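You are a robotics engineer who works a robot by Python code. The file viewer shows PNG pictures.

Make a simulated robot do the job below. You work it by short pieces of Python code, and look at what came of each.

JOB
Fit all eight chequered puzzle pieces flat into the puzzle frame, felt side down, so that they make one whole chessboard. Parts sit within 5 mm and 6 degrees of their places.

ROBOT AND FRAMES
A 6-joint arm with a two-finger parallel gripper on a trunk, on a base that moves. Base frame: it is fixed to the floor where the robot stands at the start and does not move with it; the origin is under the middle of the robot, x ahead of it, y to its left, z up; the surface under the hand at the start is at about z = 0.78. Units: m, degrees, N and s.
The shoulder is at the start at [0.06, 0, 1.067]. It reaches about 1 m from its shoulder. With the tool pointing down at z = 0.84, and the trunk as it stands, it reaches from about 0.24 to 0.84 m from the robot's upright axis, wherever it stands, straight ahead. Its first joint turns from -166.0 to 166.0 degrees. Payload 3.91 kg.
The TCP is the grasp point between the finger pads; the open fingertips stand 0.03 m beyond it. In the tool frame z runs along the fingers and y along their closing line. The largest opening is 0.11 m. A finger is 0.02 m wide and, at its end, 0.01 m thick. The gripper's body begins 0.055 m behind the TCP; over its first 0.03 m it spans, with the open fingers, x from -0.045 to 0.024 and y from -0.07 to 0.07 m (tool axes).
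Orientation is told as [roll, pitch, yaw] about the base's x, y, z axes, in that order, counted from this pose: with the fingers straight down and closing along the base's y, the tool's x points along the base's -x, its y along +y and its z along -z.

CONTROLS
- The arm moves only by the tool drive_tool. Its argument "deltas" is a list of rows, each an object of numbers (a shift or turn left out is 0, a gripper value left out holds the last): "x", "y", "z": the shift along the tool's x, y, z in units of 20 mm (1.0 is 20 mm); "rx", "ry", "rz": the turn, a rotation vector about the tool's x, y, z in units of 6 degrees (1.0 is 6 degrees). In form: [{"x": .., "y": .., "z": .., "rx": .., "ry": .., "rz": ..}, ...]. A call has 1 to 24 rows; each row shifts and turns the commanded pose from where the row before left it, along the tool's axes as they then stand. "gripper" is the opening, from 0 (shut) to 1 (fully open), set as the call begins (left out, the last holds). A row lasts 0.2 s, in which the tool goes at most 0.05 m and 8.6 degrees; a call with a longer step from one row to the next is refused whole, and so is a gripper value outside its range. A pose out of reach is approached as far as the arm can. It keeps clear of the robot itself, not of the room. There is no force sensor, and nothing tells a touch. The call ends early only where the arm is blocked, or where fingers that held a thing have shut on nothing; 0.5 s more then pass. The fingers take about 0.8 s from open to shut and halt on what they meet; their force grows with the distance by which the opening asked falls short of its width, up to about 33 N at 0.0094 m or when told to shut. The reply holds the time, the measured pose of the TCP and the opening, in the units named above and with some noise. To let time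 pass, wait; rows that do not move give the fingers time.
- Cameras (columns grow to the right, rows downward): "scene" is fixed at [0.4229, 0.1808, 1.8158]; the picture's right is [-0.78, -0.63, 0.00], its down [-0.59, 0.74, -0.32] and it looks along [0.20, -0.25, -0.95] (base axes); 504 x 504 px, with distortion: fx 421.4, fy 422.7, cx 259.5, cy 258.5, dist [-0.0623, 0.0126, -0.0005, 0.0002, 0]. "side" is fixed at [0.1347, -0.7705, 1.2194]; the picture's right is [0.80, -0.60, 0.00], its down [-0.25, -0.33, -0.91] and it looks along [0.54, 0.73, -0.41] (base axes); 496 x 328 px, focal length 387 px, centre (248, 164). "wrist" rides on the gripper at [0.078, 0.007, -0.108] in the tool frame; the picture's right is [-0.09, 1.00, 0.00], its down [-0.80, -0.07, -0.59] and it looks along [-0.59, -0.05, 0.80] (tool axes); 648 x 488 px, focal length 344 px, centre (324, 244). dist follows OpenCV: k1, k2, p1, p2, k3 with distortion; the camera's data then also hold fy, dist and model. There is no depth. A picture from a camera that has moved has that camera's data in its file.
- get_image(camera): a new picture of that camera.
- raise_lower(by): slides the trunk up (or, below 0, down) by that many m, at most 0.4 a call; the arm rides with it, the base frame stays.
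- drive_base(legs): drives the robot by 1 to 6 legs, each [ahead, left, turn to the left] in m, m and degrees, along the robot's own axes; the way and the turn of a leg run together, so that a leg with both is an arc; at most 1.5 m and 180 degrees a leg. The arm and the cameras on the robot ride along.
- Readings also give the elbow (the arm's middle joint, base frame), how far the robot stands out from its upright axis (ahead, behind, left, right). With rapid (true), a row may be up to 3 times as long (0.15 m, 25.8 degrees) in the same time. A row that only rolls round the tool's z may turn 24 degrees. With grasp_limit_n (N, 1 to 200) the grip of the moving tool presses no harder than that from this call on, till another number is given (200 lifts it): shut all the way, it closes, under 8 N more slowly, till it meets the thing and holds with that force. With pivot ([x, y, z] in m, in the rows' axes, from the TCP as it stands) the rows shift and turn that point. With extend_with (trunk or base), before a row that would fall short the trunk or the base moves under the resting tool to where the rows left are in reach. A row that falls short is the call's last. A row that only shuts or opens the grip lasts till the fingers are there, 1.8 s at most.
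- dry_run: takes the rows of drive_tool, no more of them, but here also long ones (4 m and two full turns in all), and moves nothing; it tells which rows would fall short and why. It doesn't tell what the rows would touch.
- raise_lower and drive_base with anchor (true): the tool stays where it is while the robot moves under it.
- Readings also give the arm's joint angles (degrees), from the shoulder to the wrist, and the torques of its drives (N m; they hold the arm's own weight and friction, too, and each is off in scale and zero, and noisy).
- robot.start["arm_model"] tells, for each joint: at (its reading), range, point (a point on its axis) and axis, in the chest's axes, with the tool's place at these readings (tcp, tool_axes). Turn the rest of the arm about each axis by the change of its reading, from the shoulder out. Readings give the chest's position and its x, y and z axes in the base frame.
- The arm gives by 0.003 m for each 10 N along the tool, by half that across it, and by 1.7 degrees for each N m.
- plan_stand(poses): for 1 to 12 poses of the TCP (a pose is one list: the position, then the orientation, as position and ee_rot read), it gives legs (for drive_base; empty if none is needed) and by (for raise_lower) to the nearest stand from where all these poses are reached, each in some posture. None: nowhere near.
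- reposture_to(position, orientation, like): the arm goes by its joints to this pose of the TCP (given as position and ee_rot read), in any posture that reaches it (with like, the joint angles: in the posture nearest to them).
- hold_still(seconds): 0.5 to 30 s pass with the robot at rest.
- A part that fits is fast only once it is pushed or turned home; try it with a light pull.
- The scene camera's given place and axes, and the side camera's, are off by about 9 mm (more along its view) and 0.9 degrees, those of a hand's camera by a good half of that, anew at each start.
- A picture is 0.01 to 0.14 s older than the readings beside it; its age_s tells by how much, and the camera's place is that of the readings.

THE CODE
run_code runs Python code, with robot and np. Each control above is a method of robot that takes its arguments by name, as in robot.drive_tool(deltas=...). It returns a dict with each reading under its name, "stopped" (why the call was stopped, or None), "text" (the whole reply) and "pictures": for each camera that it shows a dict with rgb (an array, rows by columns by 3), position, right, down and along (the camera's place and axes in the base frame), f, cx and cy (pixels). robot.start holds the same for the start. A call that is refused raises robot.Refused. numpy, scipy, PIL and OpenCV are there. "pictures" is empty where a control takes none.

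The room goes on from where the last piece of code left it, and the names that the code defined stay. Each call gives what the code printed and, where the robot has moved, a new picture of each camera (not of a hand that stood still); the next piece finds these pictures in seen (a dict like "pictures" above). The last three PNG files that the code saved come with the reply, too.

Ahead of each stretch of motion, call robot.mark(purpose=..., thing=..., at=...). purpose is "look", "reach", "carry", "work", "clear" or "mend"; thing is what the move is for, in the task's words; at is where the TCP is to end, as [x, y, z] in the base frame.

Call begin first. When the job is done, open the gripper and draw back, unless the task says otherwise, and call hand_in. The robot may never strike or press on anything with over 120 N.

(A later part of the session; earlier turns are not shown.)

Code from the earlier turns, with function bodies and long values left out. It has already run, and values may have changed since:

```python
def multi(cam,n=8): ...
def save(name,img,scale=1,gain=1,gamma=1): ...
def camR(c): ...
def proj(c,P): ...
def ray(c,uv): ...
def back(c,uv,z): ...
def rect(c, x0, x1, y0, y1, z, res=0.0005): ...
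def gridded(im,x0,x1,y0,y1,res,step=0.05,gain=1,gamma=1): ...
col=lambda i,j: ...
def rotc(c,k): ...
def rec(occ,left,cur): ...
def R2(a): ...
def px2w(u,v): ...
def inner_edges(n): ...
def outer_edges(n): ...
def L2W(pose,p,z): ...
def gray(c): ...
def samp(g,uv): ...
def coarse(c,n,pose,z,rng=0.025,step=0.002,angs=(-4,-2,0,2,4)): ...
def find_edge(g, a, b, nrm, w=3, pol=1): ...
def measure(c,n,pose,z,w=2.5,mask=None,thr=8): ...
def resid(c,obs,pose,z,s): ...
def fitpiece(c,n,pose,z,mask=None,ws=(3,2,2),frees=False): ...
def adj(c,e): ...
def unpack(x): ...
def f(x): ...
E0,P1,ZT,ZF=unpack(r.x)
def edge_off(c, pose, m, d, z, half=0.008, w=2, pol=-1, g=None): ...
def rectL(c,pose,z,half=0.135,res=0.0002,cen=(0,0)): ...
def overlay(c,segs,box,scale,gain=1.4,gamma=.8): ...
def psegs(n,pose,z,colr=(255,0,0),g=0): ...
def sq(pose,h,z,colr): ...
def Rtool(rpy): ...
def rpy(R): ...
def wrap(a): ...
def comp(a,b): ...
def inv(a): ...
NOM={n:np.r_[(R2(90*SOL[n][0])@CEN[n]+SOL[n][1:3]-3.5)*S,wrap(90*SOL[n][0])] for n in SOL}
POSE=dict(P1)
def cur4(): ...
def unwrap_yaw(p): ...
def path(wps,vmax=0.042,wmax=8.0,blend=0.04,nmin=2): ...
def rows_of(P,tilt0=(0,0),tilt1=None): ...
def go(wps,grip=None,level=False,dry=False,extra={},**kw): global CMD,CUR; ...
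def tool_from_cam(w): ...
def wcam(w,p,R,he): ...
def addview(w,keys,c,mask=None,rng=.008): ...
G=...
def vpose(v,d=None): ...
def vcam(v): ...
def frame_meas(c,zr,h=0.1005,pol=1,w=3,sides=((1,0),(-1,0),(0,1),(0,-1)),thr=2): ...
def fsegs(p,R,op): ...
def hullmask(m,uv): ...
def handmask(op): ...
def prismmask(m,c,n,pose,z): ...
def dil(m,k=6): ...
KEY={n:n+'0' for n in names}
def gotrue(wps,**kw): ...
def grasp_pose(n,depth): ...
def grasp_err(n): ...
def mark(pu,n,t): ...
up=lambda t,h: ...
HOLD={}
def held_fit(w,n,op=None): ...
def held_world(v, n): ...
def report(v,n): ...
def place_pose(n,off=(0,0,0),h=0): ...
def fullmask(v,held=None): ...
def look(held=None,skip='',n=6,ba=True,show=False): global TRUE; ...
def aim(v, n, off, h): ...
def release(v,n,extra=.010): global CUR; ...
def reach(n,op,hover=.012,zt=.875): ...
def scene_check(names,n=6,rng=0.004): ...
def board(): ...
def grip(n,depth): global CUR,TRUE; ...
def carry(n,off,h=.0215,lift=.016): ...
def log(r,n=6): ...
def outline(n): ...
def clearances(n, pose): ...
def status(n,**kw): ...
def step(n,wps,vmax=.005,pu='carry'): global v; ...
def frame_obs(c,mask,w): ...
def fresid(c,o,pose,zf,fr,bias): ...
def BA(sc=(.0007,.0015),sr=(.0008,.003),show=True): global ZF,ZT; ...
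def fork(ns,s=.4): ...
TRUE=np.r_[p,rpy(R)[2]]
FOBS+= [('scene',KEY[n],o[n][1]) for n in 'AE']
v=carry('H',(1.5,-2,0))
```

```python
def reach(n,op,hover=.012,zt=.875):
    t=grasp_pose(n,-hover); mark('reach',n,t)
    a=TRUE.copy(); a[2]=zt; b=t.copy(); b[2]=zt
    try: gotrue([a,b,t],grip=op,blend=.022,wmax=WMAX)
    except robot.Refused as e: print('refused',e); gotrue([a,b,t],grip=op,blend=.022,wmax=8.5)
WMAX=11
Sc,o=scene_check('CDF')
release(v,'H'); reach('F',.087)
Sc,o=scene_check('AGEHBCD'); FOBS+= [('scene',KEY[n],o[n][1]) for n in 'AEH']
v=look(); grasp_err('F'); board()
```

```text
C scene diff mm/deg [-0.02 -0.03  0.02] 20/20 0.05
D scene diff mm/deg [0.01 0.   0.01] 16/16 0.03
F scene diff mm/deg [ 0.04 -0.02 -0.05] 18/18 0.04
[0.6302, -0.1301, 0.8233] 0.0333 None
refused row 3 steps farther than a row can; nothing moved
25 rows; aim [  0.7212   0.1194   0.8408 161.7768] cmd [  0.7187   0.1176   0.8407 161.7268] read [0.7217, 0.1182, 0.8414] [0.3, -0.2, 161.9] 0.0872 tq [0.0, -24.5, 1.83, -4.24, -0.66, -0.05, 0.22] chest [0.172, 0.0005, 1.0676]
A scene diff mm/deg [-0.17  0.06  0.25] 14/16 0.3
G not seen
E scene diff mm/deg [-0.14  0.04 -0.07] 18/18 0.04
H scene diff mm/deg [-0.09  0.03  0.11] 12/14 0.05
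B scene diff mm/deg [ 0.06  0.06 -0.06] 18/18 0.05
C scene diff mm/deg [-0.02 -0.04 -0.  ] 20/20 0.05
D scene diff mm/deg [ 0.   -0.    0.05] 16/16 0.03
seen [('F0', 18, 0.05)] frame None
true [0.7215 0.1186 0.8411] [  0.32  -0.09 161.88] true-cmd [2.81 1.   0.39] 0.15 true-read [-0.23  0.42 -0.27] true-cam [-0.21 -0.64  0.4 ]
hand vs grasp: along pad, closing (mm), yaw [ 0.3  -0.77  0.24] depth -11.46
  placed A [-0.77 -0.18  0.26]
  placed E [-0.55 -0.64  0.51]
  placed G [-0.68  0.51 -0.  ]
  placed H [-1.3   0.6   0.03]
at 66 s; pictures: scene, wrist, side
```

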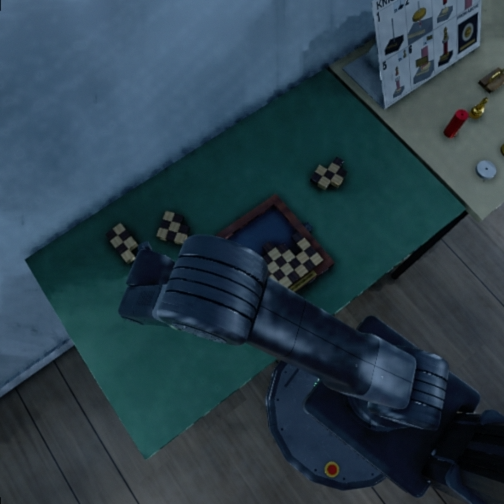

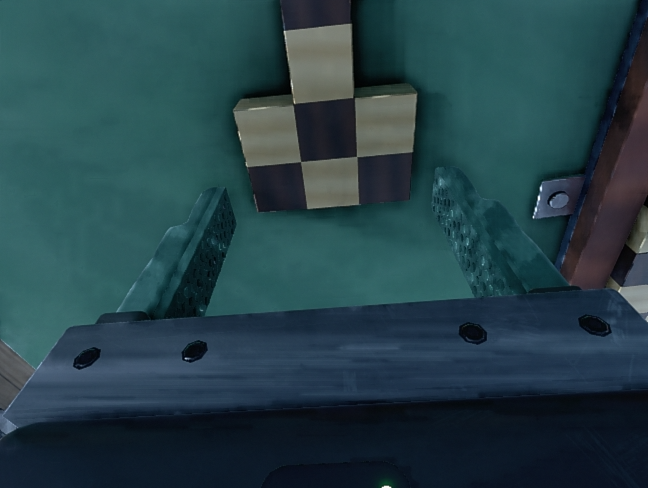

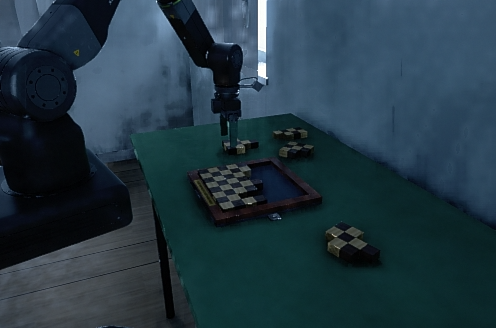

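```python
FOBS.pop(-3); WMAX=8.5
def carry(n,off,h=.0215,lift=.016):
    t=place_pose(n,off,h); mark('carry',n,t); a=TRUE.copy(); a[2]=t[2]+lift
    gotrue([a,up(t,lift),t],blend=.02,vmax=.038,wmax=8.5)
    v=status(n); board(); return v
grip('F',.0062)
v=carry('F',(2,.2,0),h=.0225)
```

```text
3 rows; aim [  0.7217   0.1174   0.8237 161.6633] cmd [  0.7187   0.1168   0.8231 161.4902] read [0.7218, 0.1174, 0.8233] [0.3, 0.0, 161.5] 0.0872 tq [0.48, -23.13, 2.0, -3.25, -0.56, -0.1, 0.2] chest [0.1718, 0.0005, 1.0676]
[0.7219, 0.117, 0.8234] 0.0732 None
held F vs plan [ 0.39 -0.01 -0.19] depth 5.88 tool tilt vs piece [-0.16  0.08] 17 0.042
24 rows; aim [  0.6456  -0.1878   0.8526 -14.7626] cmd [  0.6424  -0.188    0.8523 -14.8724] read [0.6451, -0.1866, 0.8524] [-0.2, 0.1, -14.4] 0.0732 tq [0.21, -21.89, 1.79, -4.01, -0.6, 0.03, 0.26] chest [0.1705, -0.0008, 1.0669]
held F vs plan [ 0.4   0.01 -0.2 ] depth 5.89 tool tilt vs piece [-0.23  0.06] 17 0.046
seen [('B0', 4, 0.02), ('Hp17', 8, 0.07)] frame (10, np.float64(0.71))
true [ 0.645  -0.1865  0.8529] [ -0.24   0.01 -14.6 ] true-cmd [2.57 1.5  0.64] 0.27 true-read [-0.09  0.14  0.52] true-cam [-0.57  0.58  0.32]
>> F off its place (i,j mm, deg) [1.44 0.88 0.21] underside above floor 23.04 tilt [-0.05  0.01]
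   gaps {'+j H': 0.5, '-i E': 2.59, '-i H': 3.32, '-j E': 1.7, '-j rim': 1.74}
  placed A [-0.71 -0.26  0.28]
  placed E [-0.48 -0.63  0.52]
  placed G [-0.64  0.5   0.01]
  placed H [-1.17  0.71 -0.13]
at 74 s; pictures: scene, wrist, side
```

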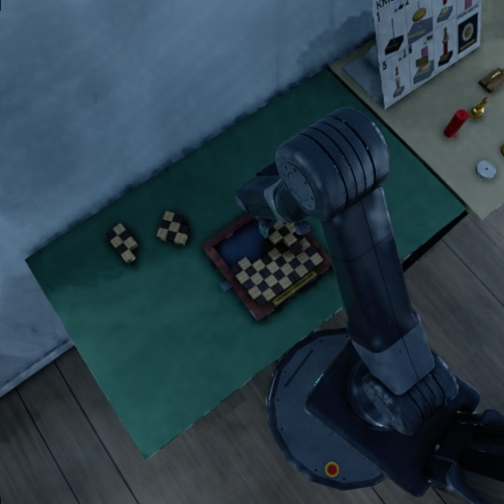

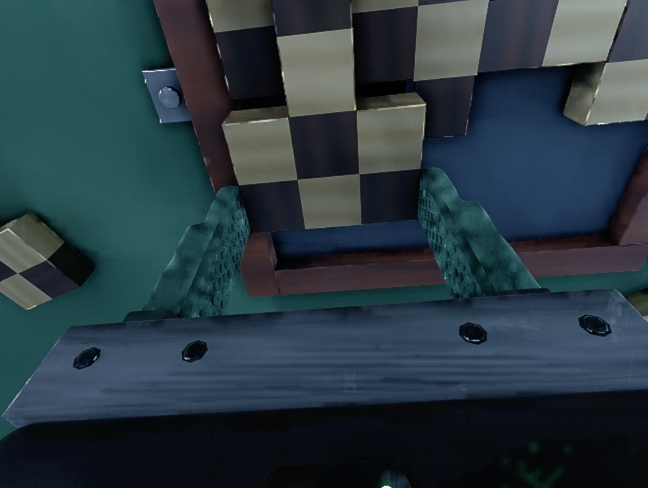

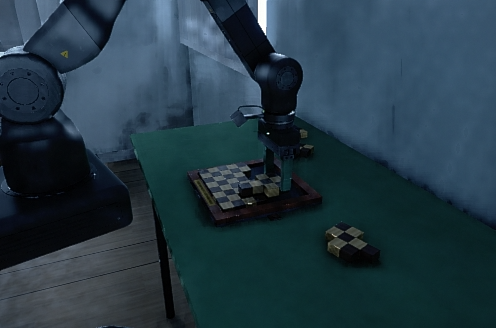

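```python
step('F',[(1.3,.4,.1,20),(1.3,.4,.1,17)])
```

```text
3 rows; aim [  0.6448  -0.1871   0.8464 -14.5066] cmd [  0.6422  -0.1884   0.8462 -14.979 ] read [0.6446, -0.1872, 0.8459] [-0.2, 0.1, -14.4] 0.0732 tq [-0.09, -21.54, 2.1, -3.32, -0.54, -0.05, 0.22] chest [0.1706, -0.0009, 1.0669]
held F vs plan [ 0.42 -0.   -0.2 ] depth 5.93 tool tilt vs piece [-0.22  0.08] 17 0.048
seen [('B0', 4, 0.03), ('Hp17', 9, 0.07)] frame (6, np.float64(0.48))
true [ 0.6451 -0.1872  0.8467] [ -0.25   0.13 -14.6 ] true-cmd [2.95 1.2  0.42] 0.38 true-read [ 0.52 -0.04  0.76] true-cam [-0.72 -0.88  0.99]
>> F off its place (i,j mm, deg) [1.66 0.14 0.22] underside above floor 16.89 tilt [0.05 0.03]
   gaps {'+j H': 1.28, '-i E': 2.79, '-i H': 3.52, '-j E': 0.95, '-j rim': 1.0}
at 74 s; pictures: scene, wrist, side
```

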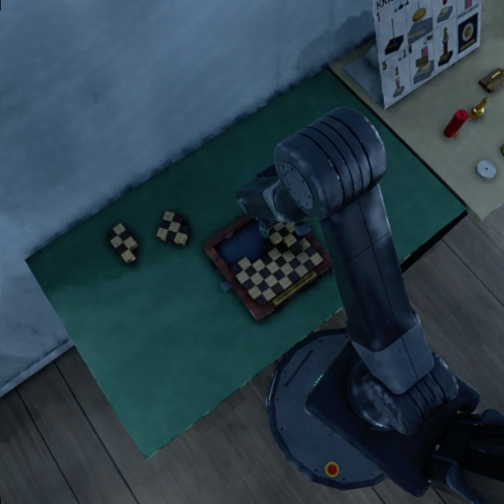

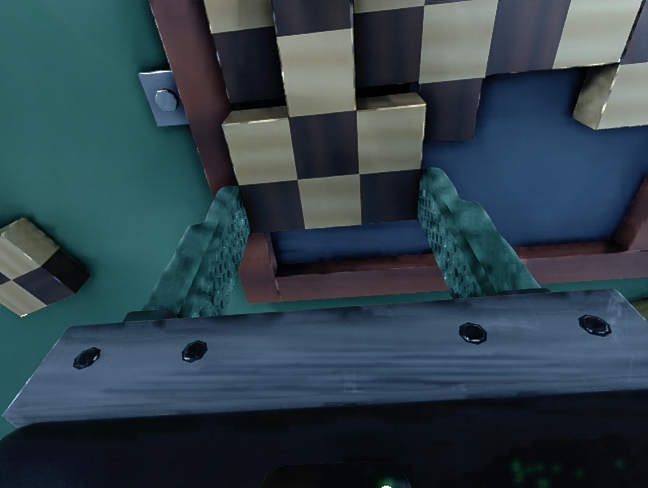

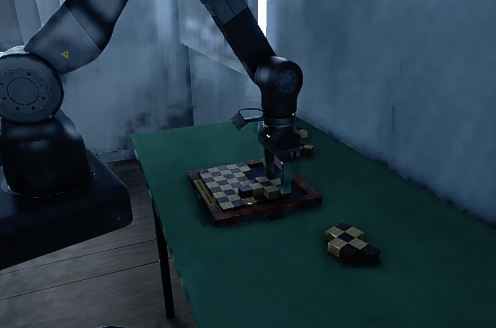

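```python
fork('EH')
step('F',[(.5,.3,.15,7.5),(-1.9,-.7,.1,2),(-1.9,-.7,.1,0)],vmax=.007); board()
```

```text
5 rows; aim [  0.6409  -0.1872   0.829  -14.5218] cmd [  0.6385  -0.1884   0.8294 -15.1008] read [0.6424, -0.1877, 0.8303] [-0.1, 0.1, -14.9] 0.0732 tq [0.99, -20.83, 2.14, -2.04, -0.37, 0.25, 0.32] chest [0.1707, -0.0009, 1.067]
held F vs plan [ 0.41 -0.01 -0.2 ] depth 5.95 tool tilt vs piece [-0.21  0.04] 17 0.039
seen [('B0', 2, 0.01), ('Ep18', 2, 0.02), ('Hp19', 12, 0.07)] frame (5, np.float64(0.69))
true [ 0.642  -0.1872  0.8298] [ -0.22   0.15 -14.98] true-cmd [3.54 1.16 0.42] 0.12 true-read [-0.36  0.46 -0.52] true-cam [ 0.01 -0.62 -0.14]
>> F off its place (i,j mm, deg) [-1.34 -0.46 -0.16] underside above floor 0.02 tilt [0.11 0.01]
   gaps {'+j H': 2.08, '-i E': -0.09, '-i H': 0.63, '-j E': 0.72, '-j rim': 0.34}
  placed A [-0.7  -0.26  0.29]
  placed E [-0.69 -0.62  0.26]
  placed G [-0.63  0.5   0.01]
  placed H [-1.02  0.91 -0.17]
at 76 s; pictures: scene, wrist, side
```

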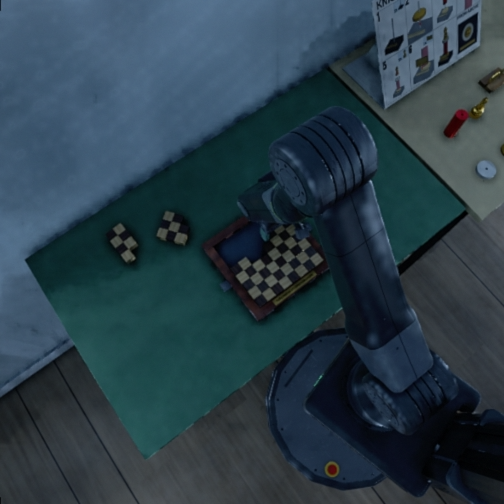

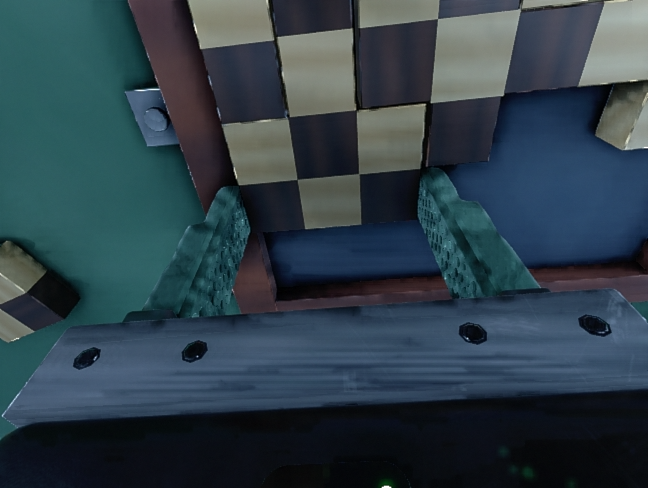

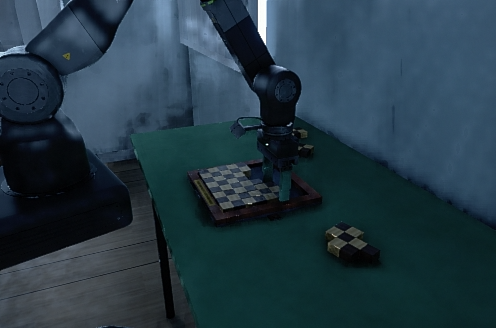

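```python
Sc,o=scene_check('CD')
t=grasp_pose('D',-.012); a=TRUE.copy(); a[2]=.875; b=t.copy(); b[2]=.875; go([a,b,t],dry=True)
release(v,'F'); reach('D',.087)
Sc,o=scene_check('AGEHFB'); FOBS+= [('scene',KEY[n],o[n][1]) for n in 'EHF' if len(o[n][1][0])==2*len(inner_edges(n))]
v=look(); grasp_err('D'); board()
```

```text
C scene diff mm/deg [-0.03 -0.04  0.03] 20/20 0.05
D scene diff mm/deg [0.01 0.   0.02] 16/16 0.03
15 every row is in reach
[0.64, -0.1856, 0.83] 0.0832 None
15 rows; aim [ 0.9426  0.0757  0.8419 78.4806] cmd [ 0.9411  0.0729  0.8412 78.3799] read [0.9426, 0.0757, 0.8413] [0.0, 0.1, 78.8] 0.0874 tq [1.32, -32.25, 2.07, -7.81, -0.83, -0.07, 0.19] chest [0.1716, 0.0006, 1.0674]
A scene diff mm/deg [ 0.67 -0.12 -1.5 ] 9/16 0.1
G not seen
E scene diff mm/deg [-0.18 -0.03 -0.23] 18/18 0.05
H scene diff mm/deg [-0.27 -0.11  0.24] 14/14 0.09
F scene diff mm/deg [-0.32 -0.06  0.15] 18/18 0.05
B scene diff mm/deg [ 0.    0.04 -0.07] 18/18 0.06
seen [('D0', 16, 0.05)] frame None
true [0.9433 0.0751 0.8419] [ 0.04  0.04 78.55] true-cmd [2.2  2.23 0.7 ] 0.17 true-read [ 0.69 -0.57  0.61] true-cam [ 0.03 -0.5  -0.45]
hand vs grasp: along pad, closing (mm), yaw [ 0.66  1.34 -0.02] depth -12.18
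  placed A [-0.69 -0.24  0.29]
  placed E [-0.79 -0.64  0.19]
  placed F [-1.62 -0.57  0.02]
  placed G [-0.62  0.5   0.02]
  placed H [-1.21  0.8  -0.12]
at 81 s; pictures: scene, wrist, side
```

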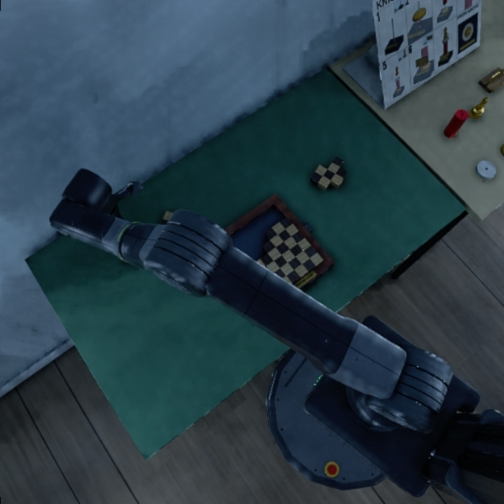

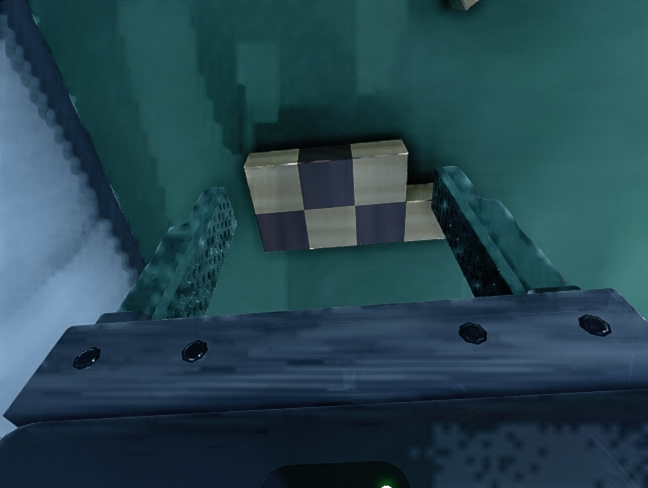

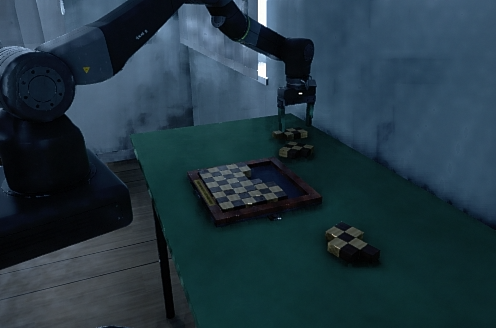

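```python
grip('D',.006)
v=carry('D',(-.3,2,0),h=.0215)
```

```text
3 rows; aim [ 0.9438  0.0748  0.8231 78.8185] cmd [ 0.9423  0.072   0.823  78.3984] read [0.9439, 0.0725, 0.8229] [0.0, 0.1, 78.8] 0.0874 tq [0.85, -33.26, 1.89, -7.92, -0.9, -0.07, 0.17] chest [0.1717, 0.0006, 1.0674]
[0.9449, 0.0744, 0.822] 0.0732 None
held D vs plan [-0.14 -0.07 -0.24] depth 7.4 tool tilt vs piece [ 0.09 -0.15] 15 0.04
15 rows; aim [  0.6661  -0.1905   0.8493 -14.6005] cmd [  0.6635  -0.1929   0.8504 -15.0021] read [0.6644, -0.1915, 0.8513] [0.0, 0.2, -14.9] 0.0732 tq [0.54, -22.86, 2.02, -4.21, -0.63, 0.01, 0.24] chest [0.1709, -0.0003, 1.0663]
held D vs plan [-0.07 -0.07 -0.24] depth 7.18 tool tilt vs piece [0.12 0.26] 15 0.035
seen [('B0', 2, 0.01), ('Fp20', 16, 0.05), ('Hp19', 2, 0.02)] frame (5, np.float64(0.56))
true [ 0.6652 -0.1907  0.8511] [ -0.02   0.1  -15.02] true-cmd [1.71 2.29 0.77] -0.01 true-read [ 0.76  0.85 -0.16] true-cam [ 0.39 -0.55 -0.89]
>> D off its place (i,j mm, deg) [-1.88  1.9  -0.16] underside above floor 22.49 tilt [-0.16  0.15]
   gaps {'+i rim': 2.63, '-i F': 0.32, '-j rim': 2.74}
  placed A [-0.69 -0.24  0.29]
  placed E [-0.81 -0.64  0.17]
  placed F [-1.52 -0.55 -0.01]
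  placed G [-0.62  0.5   0.02]
  placed H [-1.26  0.8  -0.1 ]
at 87 s; pictures: scene, wrist, side
```

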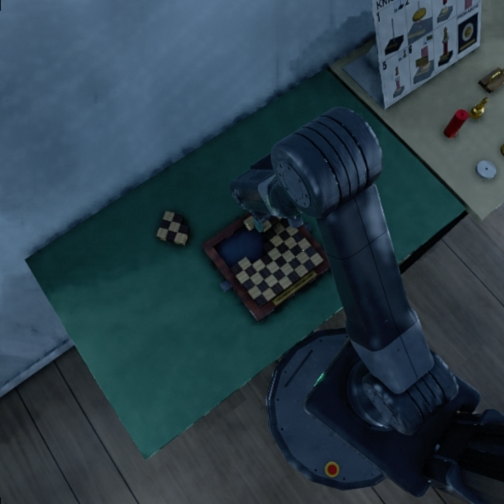

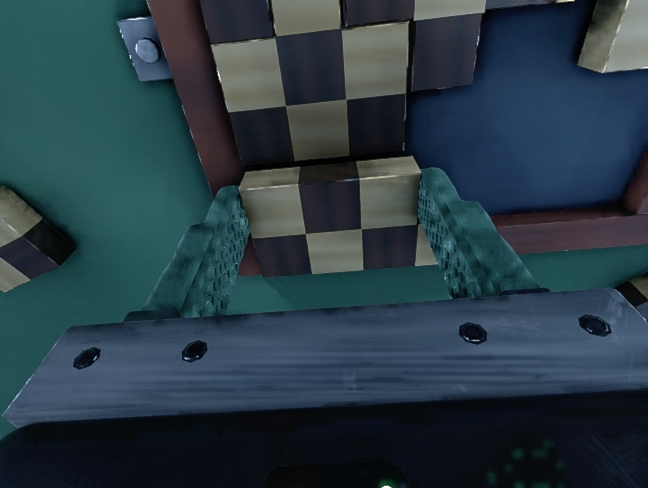

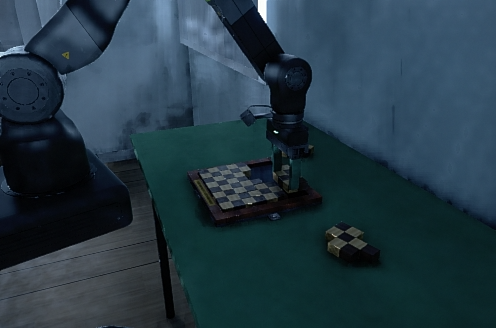

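```python
step('D',[(-.7,1.6,0,20.5),(-.7,1.6,0,11.5)],vmax=.006)
```

```text
4 rows; aim [  0.6655  -0.1921   0.8403 -14.7357] cmd [  0.6645  -0.1936   0.8394 -14.8377] read [0.6666, -0.192, 0.8394] [0.0, 0.3, -14.4] 0.0732 tq [0.31, -22.92, 2.0, -4.13, -0.53, -0.06, 0.25] chest [0.171, -0.0004, 1.0663]
held D vs plan [-0.08 -0.08 -0.23] depth 7.18 tool tilt vs piece [0.14 0.23] 15 0.034
seen [('Fp20', 14, 0.06), ('Hp19', 2, 0.03)] frame (5, np.float64(0.61))
true [ 0.6662 -0.1904  0.8401] [  0.06   0.24 -14.49] true-cmd [1.64 3.2  0.68] 0.35 true-read [-0.43  1.62  0.67] true-cam [-0.38 -0.74 -0.19]
>> D off its place (i,j mm, deg) [-1.15  2.61  0.35] underside above floor 11.36 tilt [0.01 0.08]
   gaps {'+i rim': 1.78, '-i F': 0.98, '-j rim': 3.35}
at 88 s; pictures: scene, wrist, side
```

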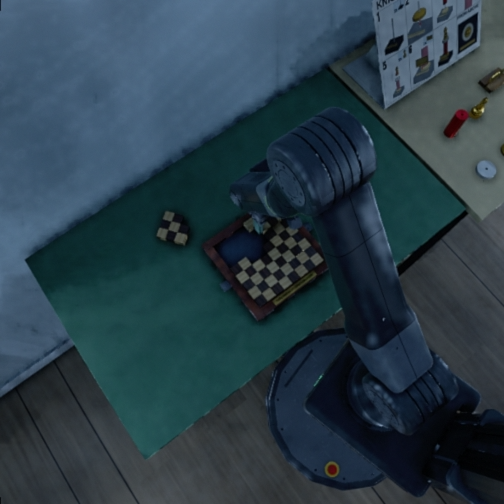

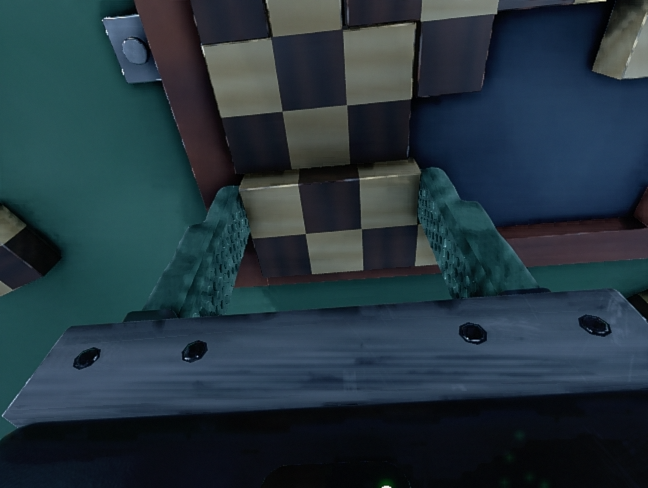

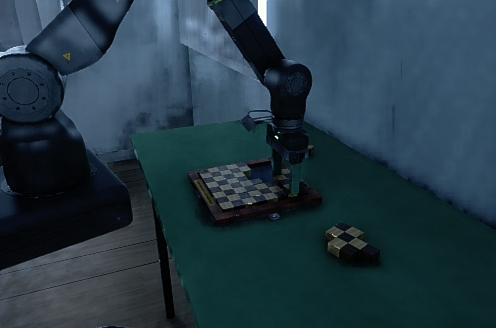

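```python
step('D',[(-.9,1.6,.2,7),(1.0,-1.1,.1,2.4),(1.0,-1.1,.1,.3)],vmax=.006); board()
```

```text
5 rows; aim [  0.6677  -0.1961   0.8283 -14.6531] cmd [  0.6657  -0.1976   0.8283 -15.0908] read [0.6679, -0.1945, 0.8299] [0.1, 0.3, -14.8] 0.0732 tq [2.49, -22.36, 1.84, -4.4, -0.96, -0.25, 0.4] chest [0.1709, -0.0001, 1.0663]
held D vs plan [-0.05 -0.08 -0.24] depth 7.17 tool tilt vs piece [0.13 0.3 ] 15 0.034
seen [('Fp20', 14, 0.05)] frame (6, np.float64(0.31))
true [ 0.6672 -0.1941  0.8296] [  0.09   0.2  -14.87] true-cmd [1.54 3.53 1.3 ] 0.22 true-read [-0.7   0.39 -0.28] true-cam [ 1.33 -0.52 -0.72]
>> D off its place (i,j mm, deg) [ 0.9  -0.81 -0.02] underside above floor 0.93 tilt [-0.11  0.05]
   gaps {'+i rim': -0.02, '-i F': 3.17, '-j rim': 0.08}
  placed A [-0.67 -0.24  0.29]
  placed E [-0.79 -0.64  0.18]
  placed F [-1.49 -0.54  0.  ]
  placed G [-0.61  0.49  0.02]
  placed H [-1.23  0.8  -0.1 ]
at 89 s; pictures: scene, wrist, side
```

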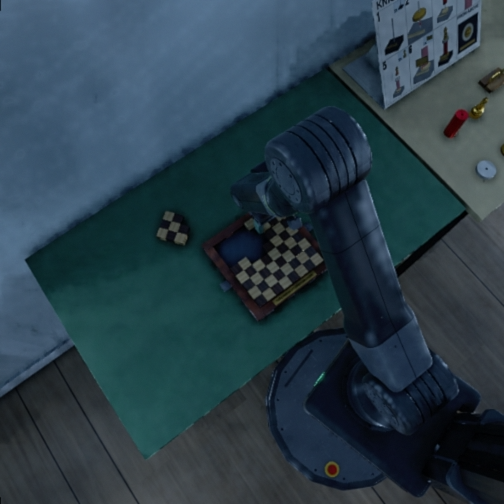

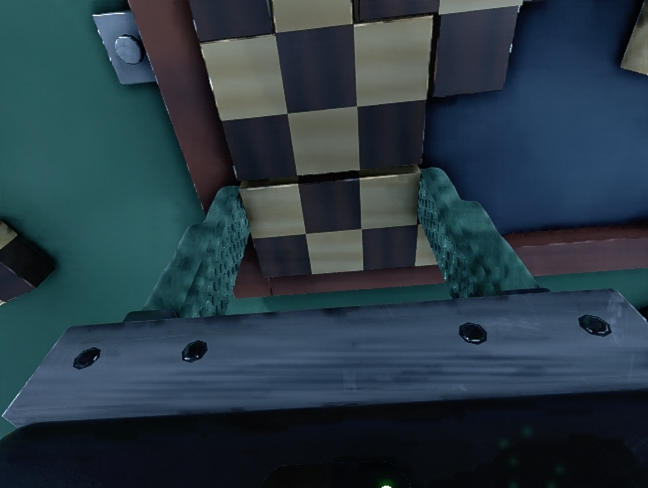

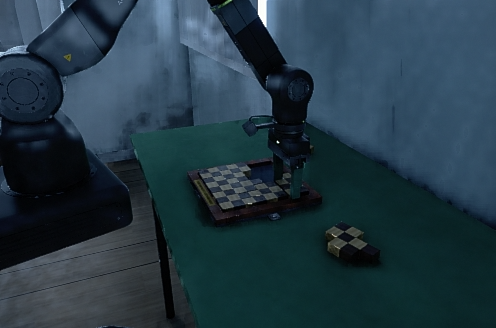

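```python
Sc,o=scene_check('C')
release(v,'D'); reach('C',.087)
Sc,o=scene_check('AGEHFDB'); FOBS+= [('scene',KEY[n],o[n][1]) for n in 'D' if n in o and len(o[n][1][0])==2*len(inner_edges(n))]
v=look(); grasp_err('C'); board()
```

```text
C scene diff mm/deg [-0.02 -0.04  0.02] 20/20 0.05
[0.6681, -0.1941, 0.8282] 0.0834 None
10 rows; aim [ 0.864  -0.0226  0.8403 22.7673] cmd [ 0.8616 -0.0261  0.8404 22.4765] read [0.8628, -0.0236, 0.842] [-0.1, 0.2, 22.7] 0.0872 tq [0.68, -28.9, 2.07, -6.64, -0.78, 0.07, 0.22] chest [0.1716, -0.0007, 1.0671]
A not seen
G scene diff mm/deg [4.46 6.78 6.05] 4/12 0.08
E scene diff mm/deg [ 0.45 -1.3  -2.73] 10/18 0.16
H not seen
F scene diff mm/deg [-0.8  -0.69  2.27] 9/18 0.23
D scene diff mm/deg [-0.33  0.31  0.61] 7/16 0.06
B scene diff mm/deg [ 0.02  0.05 -0.06] 18/18 0.05
seen [('C0', 20, 0.05)] frame None
true [ 0.8631 -0.0234  0.8413] [ 0.06  0.19 22.54] true-cmd [1.51 2.75 0.85] 0.06 true-read [ 0.32  0.22 -0.7 ] true-cam [-0.11 -0.3  -0.22]
hand vs grasp: along pad, closing (mm), yaw [-0.31 -0.73 -0.1 ] depth -11.52
  placed A [-0.67 -0.24  0.29]
  placed D [ 0.9  -0.81 -0.02]
  placed E [-0.79 -0.64  0.18]
  placed F [-1.49 -0.54  0.  ]
  placed G [-0.61  0.49  0.02]
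  placed H [-1.23  0.8  -0.1 ]
at 93 s; pictures: scene, wrist, side
```

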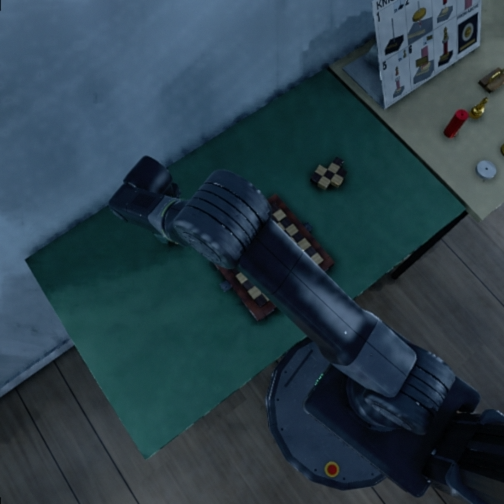

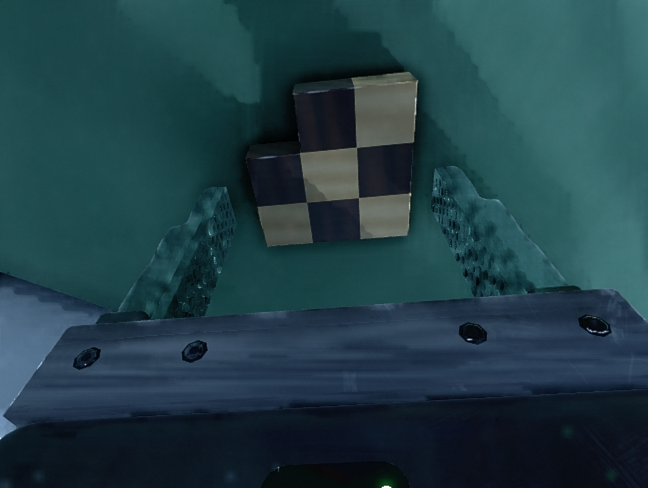

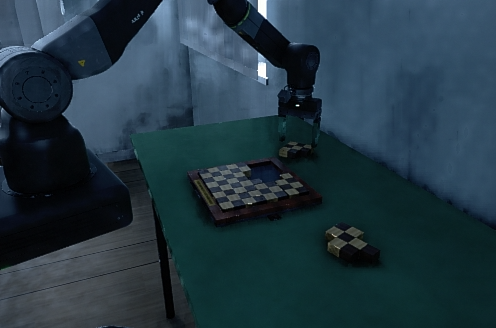

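```python
grip('C',.0056)
v=carry('C',(.3,-2,0),h=.0215)
```

```text
3 rows; aim [ 0.8628 -0.0228  0.8249 22.8002] cmd [ 0.8616 -0.0253  0.8233 22.5767] read [0.8636, -0.0227, 0.822] [-0.1, 0.3, 22.7] 0.0872 tq [0.74, -29.42, 2.21, -6.4, -0.77, -0.06, 0.17] chest [0.1717, -0.0006, 1.0671]
[0.8637, -0.0231, 0.8225] 0.0735 None
held C vs plan [-0.15 -0.06 -0.1 ] depth 6.29 tool tilt vs piece [ 0.21 -0.02] 19 0.051
8 rows; aim [  0.7028  -0.0758   0.8518 -14.542 ] cmd [  0.7007  -0.078    0.8526 -14.6653] read [0.7018, -0.0757, 0.853] [0.0, 0.1, -14.2] 0.0735 tq [0.65, -22.82, 1.98, -4.17, -0.59, 0.0, 0.17] chest [0.1711, -0.0009, 1.0671]
held C vs plan [-0.14 -0.04 -0.11] depth 6.31 tool tilt vs piece [ 0.15 -0.09] 19 0.053
seen [('Dp21', 14, 0.06), ('Fp20', 10, 0.05), ('Gp16', 4, 0.06), ('Hp19', 2, 0.03)] frame (2, np.float64(0.84))
true [ 0.7023 -0.0759  0.8531] [  0.04  -0.06 -14.38] true-cmd [1.57 2.11 0.46] 0.28 true-read [ 0.52 -0.19  0.09] true-cam [-0.17  0.63  1.05]
>> C off its place (i,j mm, deg) [-0.46 -2.65  0.34] underside above floor 23.54 tilt [0.03 0.11]
   gaps {'+i rim': 1.12, '+j rim': 3.35, '-i G': 0.77}
  placed A [-0.67 -0.25  0.3 ]
  placed D [ 1.02 -0.92  0.05]
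  placed E [-0.77 -0.65  0.18]
  placed F [-1.47 -0.54  0.  ]
  placed G [-0.62  0.45  0.02]
  placed H [-1.2   0.79 -0.1 ]
at 98 s; pictures: scene, wrist, side
```

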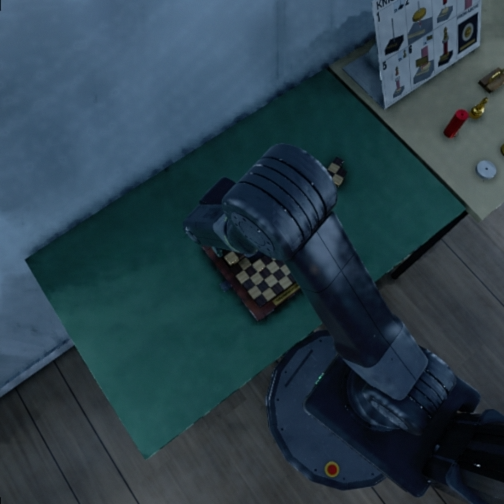

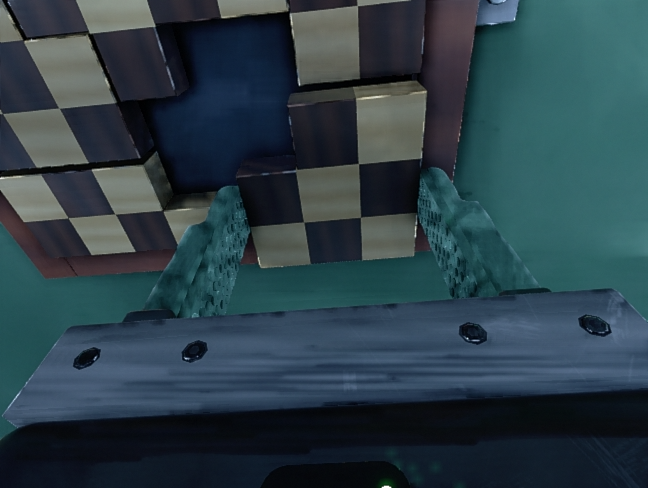

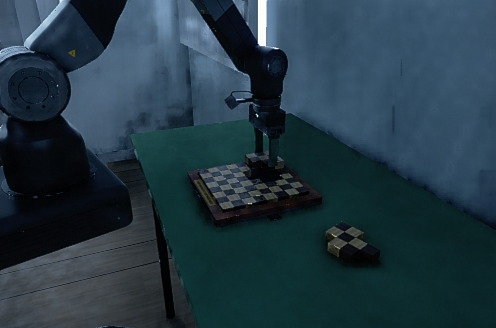

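```python
step('C',[(-.2,-2.2,.15,20.5),(-.2,-2.0,.15,11.5)],vmax=.006)
```

```text
5 rows; aim [  0.7022  -0.0751   0.841  -14.3931] cmd [  0.7012  -0.0774   0.8406 -14.8584] read [0.7032, -0.0768, 0.8401] [-0.1, 0.1, -14.8] 0.0735 tq [0.51, -23.14, 2.28, -3.81, -0.58, -0.03, 0.21] chest [0.1711, -0.0009, 1.0671]
held C vs plan [-0.14 -0.05 -0.1 ] depth 6.3 tool tilt vs piece [ 0.17 -0.09] 19 0.054
seen [('Dp21', 14, 0.05), ('Fp20', 6, 0.06), ('Gp16', 4, 0.03), ('Hp19', 2, 0.03)] frame (2, np.float64(0.7))
true [ 0.703  -0.0758  0.8408] [ -0.04  -0.01 -14.83] true-cmd [1.86 1.64 0.17] 0.03 true-read [-0.19  0.99  0.67] true-cam [-0.01  0.18 -0.06]
>> C off its place (i,j mm, deg) [ 0.17 -2.42 -0.11] underside above floor 11.2 tilt [0.08 0.22]
   gaps {'+i rim': 0.66, '+j rim': 3.25, '-i G': 1.55}
at 99 s; pictures: scene, wrist, side
```

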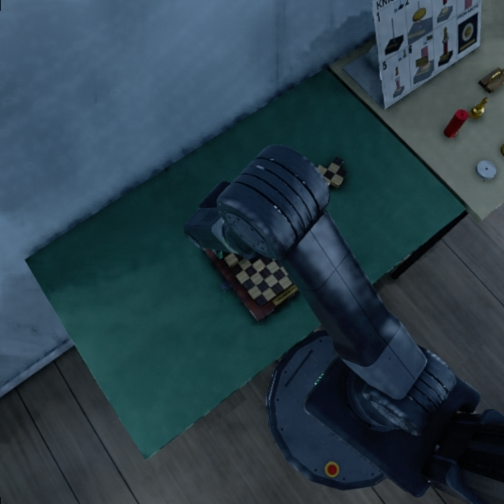

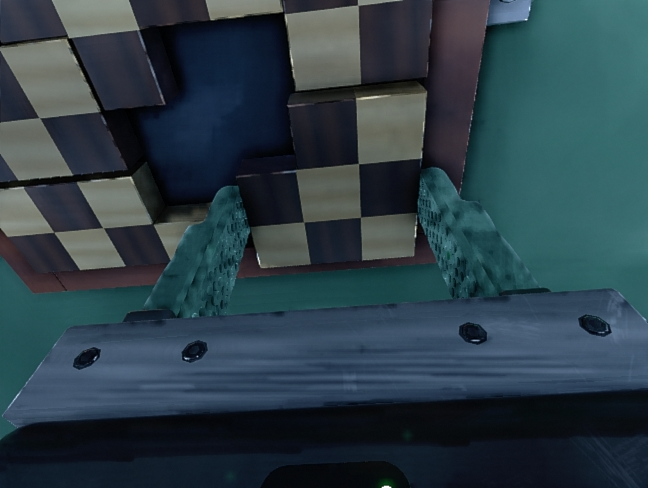

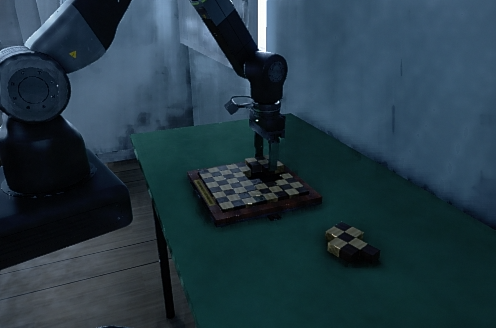

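```python
step('C',[(-.4,-2.0,-.1,9),(-.3,-1.2,-.1,6),(1.0,1.2,0,2.2),(1.0,1.2,0,0)],vmax=.005); board()
```

```text
5 rows; aim [  0.7049  -0.0735   0.8289 -14.691 ] cmd [  0.7029  -0.0741   0.8294 -14.7495] read [0.7051, -0.0732, 0.8288] [-0.1, 0.1, -14.8] 0.0735 tq [0.0, -23.13, 2.09, -3.89, -0.57, -0.08, 0.3] chest [0.1711, -0.0009, 1.0671]
held C vs plan [-0.13 -0.05 -0.1 ] depth 6.31 tool tilt vs piece [ 0.16 -0.08] 19 0.056
seen [('Dp21', 11, 0.05), ('Fp20', 4, 0.03), ('Gp16', 3, 0.04), ('Hp19', 2, 0.01)] frame (5, np.float64(0.43))
true [ 0.7046 -0.0729  0.8299] [ -0.01  -0.03 -14.8 ] true-cmd [1.71 1.21 0.48] -0.05 true-read [-0.52  0.27  1.07] true-cam [-0.3  -0.3  -0.61]
>> C off its place (i,j mm, deg) [ 0.97  0.77 -0.08] underside above floor 0.32 tilt [0.05 0.17]
   gaps {'+i rim': -0.12, '+j rim': 0.07, '-i G': 2.3}
  placed A [-0.62 -0.25  0.29]
  placed D [ 1.04 -0.94  0.05]
  placed E [-0.74 -0.66  0.19]
  placed F [-1.45 -0.56 -0.01]
  placed G [-0.56  0.41  0.02]
  placed H [-1.16  0.79 -0.11]
at 100 s; pictures: scene, wrist, side
```

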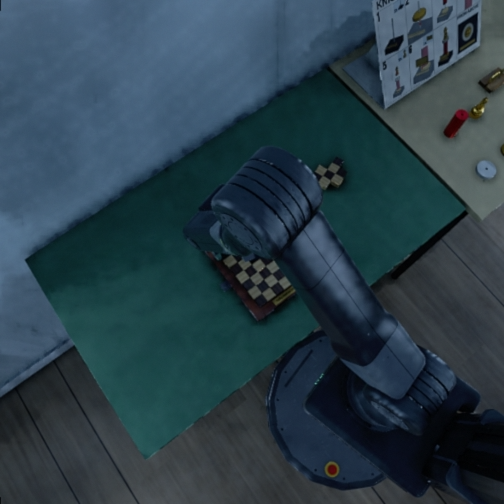

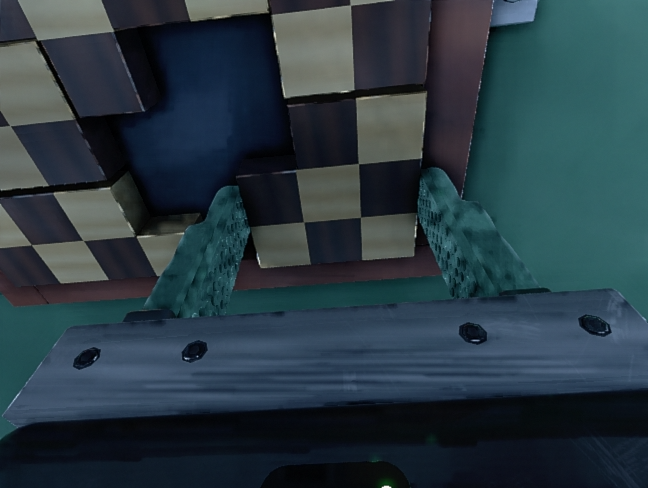

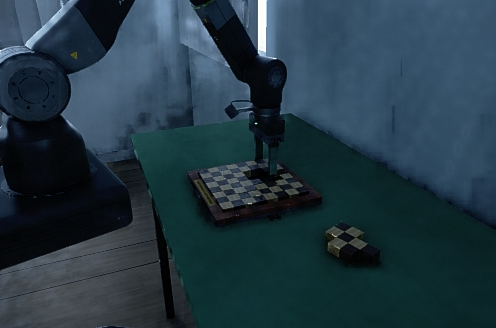

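```python
c=vcam(v); d=np.array([0,1.])
for m,pol in (((.0125,0.0),0),((.0125,.05),1)): print(m,np.array(edge_off(c,POSE['#'],np.array(m),d,ZF,w=4,pol=pol))*[1e3,1])
release(v,'C'); reach('B',.087)
Sc,o=scene_check('AGEHFDC'); FOBS+= [('scene',KEY[n],o[n][1]) for n in 'AGEHFDC' if n in o and len(o[n][1][0])==2*len(inner_edges(n))]
v=look(); grasp_err('B'); board(); clearances('B',comp(POSE['#'],NOM['B']))
```

```text
(0.0125, 0.0) [ 0.5749 35.2926]
(0.0125, 0.05) [ 0.6989 56.1954]
[0.7039, -0.0731, 0.8295] 0.0832 None
12 rows; aim [  0.6295  -0.3997   0.8414 -84.8117] cmd [  0.6284  -0.4008   0.8413 -84.7611] read [0.6339, -0.3971, 0.8423] [-0.4, 0.1, -84.5] 0.0872 tq [0.54, -26.7, 2.2, -4.86, -0.72, 0.01, 0.27] chest [0.1701, -0.0014, 1.066]
A scene diff mm/deg [ 0.01  0.17 -0.12] 16/16 0.04
G scene diff mm/deg [-0.15 -0.04 -0.08] 12/12 0.03
E scene diff mm/deg [-0.04 -0.02 -0.15] 18/18 0.04
H scene diff mm/deg [-0.08 -0.12  0.21] 14/14 0.04
F scene diff mm/deg [-0.13  0.02 -0.02] 18/18 0.05
D scene diff mm/deg [-0.03  0.06 -0.07] 16/16 0.04
C scene diff mm/deg [-0.51  0.15  0.14] 20/20 0.04
seen [('B0', 18, 0.06)] frame None
true [ 0.633  -0.3979  0.8422] [ -0.19   0.11 -84.59] true-cmd [4.52 2.9  0.85] 0.17 true-read [-0.93 -0.78 -0.15] true-cam [-0.15  0.   -0.08]
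hand vs grasp: along pad, closing (mm), yaw [-1.43  2.85  0.22] depth -12.41
  placed A [-0.63 -0.07  0.25]
  placed C [0.46 0.81 0.06]
  placed D [ 1.02 -0.92  0.06]
  placed E [-0.73 -0.65  0.14]
  placed F [-1.47 -0.56 -0.  ]
  placed G [-0.59  0.38  0.03]
  placed H [-1.18  0.74 -0.09]
   gaps {'+i C': 1.28, '+i D': 1.76, '+i rim': 0.9, '+j C': 1.57, '+j G': 1.19, '-i H': 1.89, '-j D': 1.7, '-j F': 1.36, '-j H': 0.09}
at 104 s; pictures: scene, wrist, side
```

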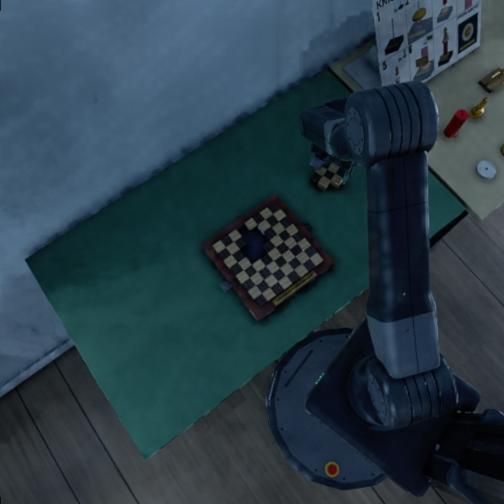

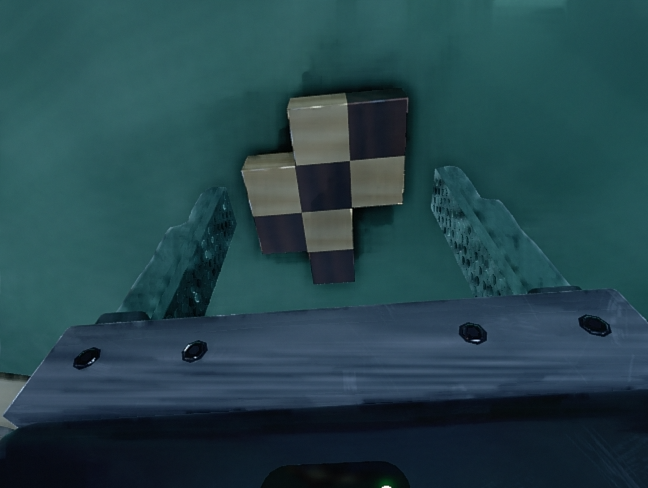

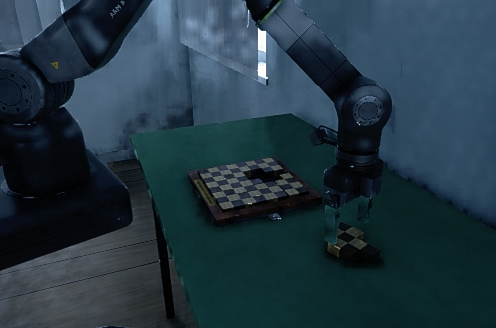

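```python
grip('B',.0038)
assert G['tip'][0]-HOLD['B'][3]>.0025
v=carry('B',(-.45,.55,0),h=.022)
```

```text
3 rows; aim [  0.6312  -0.3988   0.8261 -84.7215] cmd [  0.6257  -0.4025   0.8251 -84.9826] read [0.6312, -0.4005, 0.8251] [-0.3, 0.1, -84.5] 0.0872 tq [0.51, -26.01, 2.2, -5.34, -0.71, -0.04, 0.26] chest [0.1701, -0.0015, 1.066]
[0.6309, -0.4002, 0.8251] 0.0735 None
held B vs plan [0.26 0.02 0.22] depth 3.84 tool tilt vs piece [-0.16  0.06] 18 0.063
12 rows; aim [  0.6628  -0.1129   0.8541 -14.2988] cmd [  0.6576  -0.1152   0.8541 -14.7814] read [0.6632, -0.1122, 0.8557] [0.1, -0.2, -14.5] 0.0735 tq [0.61, -20.06, 1.9, -4.01, -0.53, 0.03, 0.19] chest [0.1711, 0.0002, 1.0673]
held B vs plan [0.26 0.01 0.23] depth 3.82 tool tilt vs piece [-0.13  0.06] 18 0.061
seen [('Cp22', 4, 0.03), ('Ep18', 2, 0.03), ('Fp20', 17, 0.05), ('Gp16', 9, 0.03), ('Hp19', 12, 0.05)] frame (9, np.float64(0.46))
true [ 0.6629 -0.1131  0.8557] [  0.02  -0.13 -14.61] true-cmd [5.25 2.14 1.6 ] 0.17 true-read [-0.31 -0.87  0.01] true-cam [ 1.3  -0.05  0.32]
>> B off its place (i,j mm, deg) [ 0.51  1.52 -0.23] underside above floor 23.79 tilt [-0.2  -0.15]
   gaps {'+i C': 0.6, '+i D': 1.32, '+i rim': 0.34, '+j C': 0.02, '+j G': -0.48, '-i H': 2.37, '-j D': 3.02, '-j F': 2.88, '-j H': 1.74}
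  placed A [-0.63 -0.08  0.25]
  placed C [ 0.47  0.78 -0.05]
  placed D [ 1.04 -0.95  0.06]
  placed E [-0.74 -0.66  0.16]
  placed F [-1.46 -0.58 -0.  ]
  placed G [-0.6   0.39  0.05]
  placed H [-1.18  0.73 -0.1 ]
at 109 s; pictures: scene, wrist, side
```

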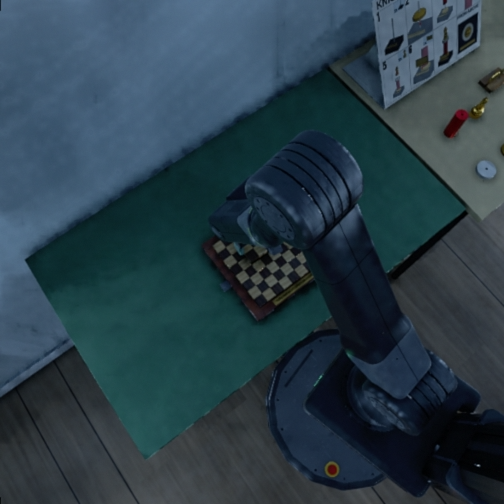

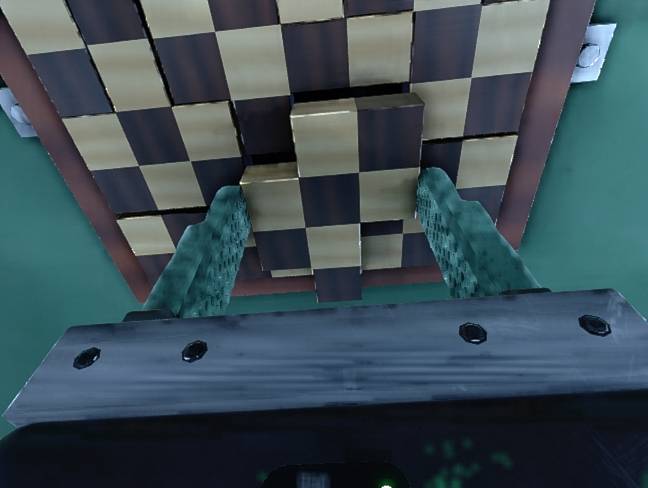

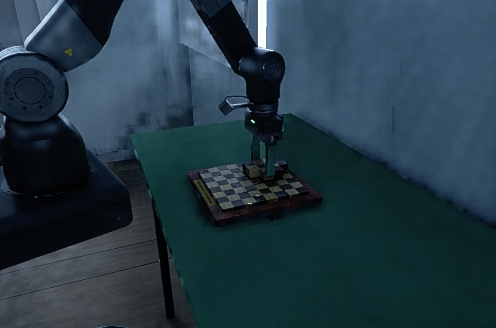

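```python
step('B',[(-.45,.52,-.1,19.5)])
```

```text
3 rows; aim [  0.662   -0.1129   0.8514 -14.3711] cmd [  0.6565  -0.1159   0.8498 -14.6525] read [0.6624, -0.1134, 0.8506] [0.1, -0.1, -14.5] 0.0735 tq [0.92, -20.9, 2.35, -3.72, -0.52, -0.03, 0.21] chest [0.1711, 0.0001, 1.0673]
held B vs plan [0.25 0.   0.23] depth 3.8 tool tilt vs piece [-0.12  0.07] 18 0.062
seen [('Cp22', 4, 0.02), ('Ep18', 2, 0.02), ('Fp20', 17, 0.05), ('Gp16', 10, 0.05), ('Hp19', 11, 0.07)] frame (8, np.float64(0.32))
true [ 0.6618 -0.1146  0.8502] [  0.    -0.01 -14.57] true-cmd [5.34 1.36 0.42] 0.08 true-read [-0.61 -1.19 -0.36] true-cam [ 0.47 -0.21 -0.25]
>> B off its place (i,j mm, deg) [-0.24 -0.25 -0.2 ] underside above floor 18.28 tilt [-0.07 -0.12]
   gaps {'+i C': 1.38, '+i D': 2.07, '+i rim': 1.1, '+j C': 1.81, '+j G': 1.32, '-i H': 1.64, '-j D': 1.28, '-j F': 1.12, '-j H': -0.04}
at 111 s; pictures: scene, wrist, side
```

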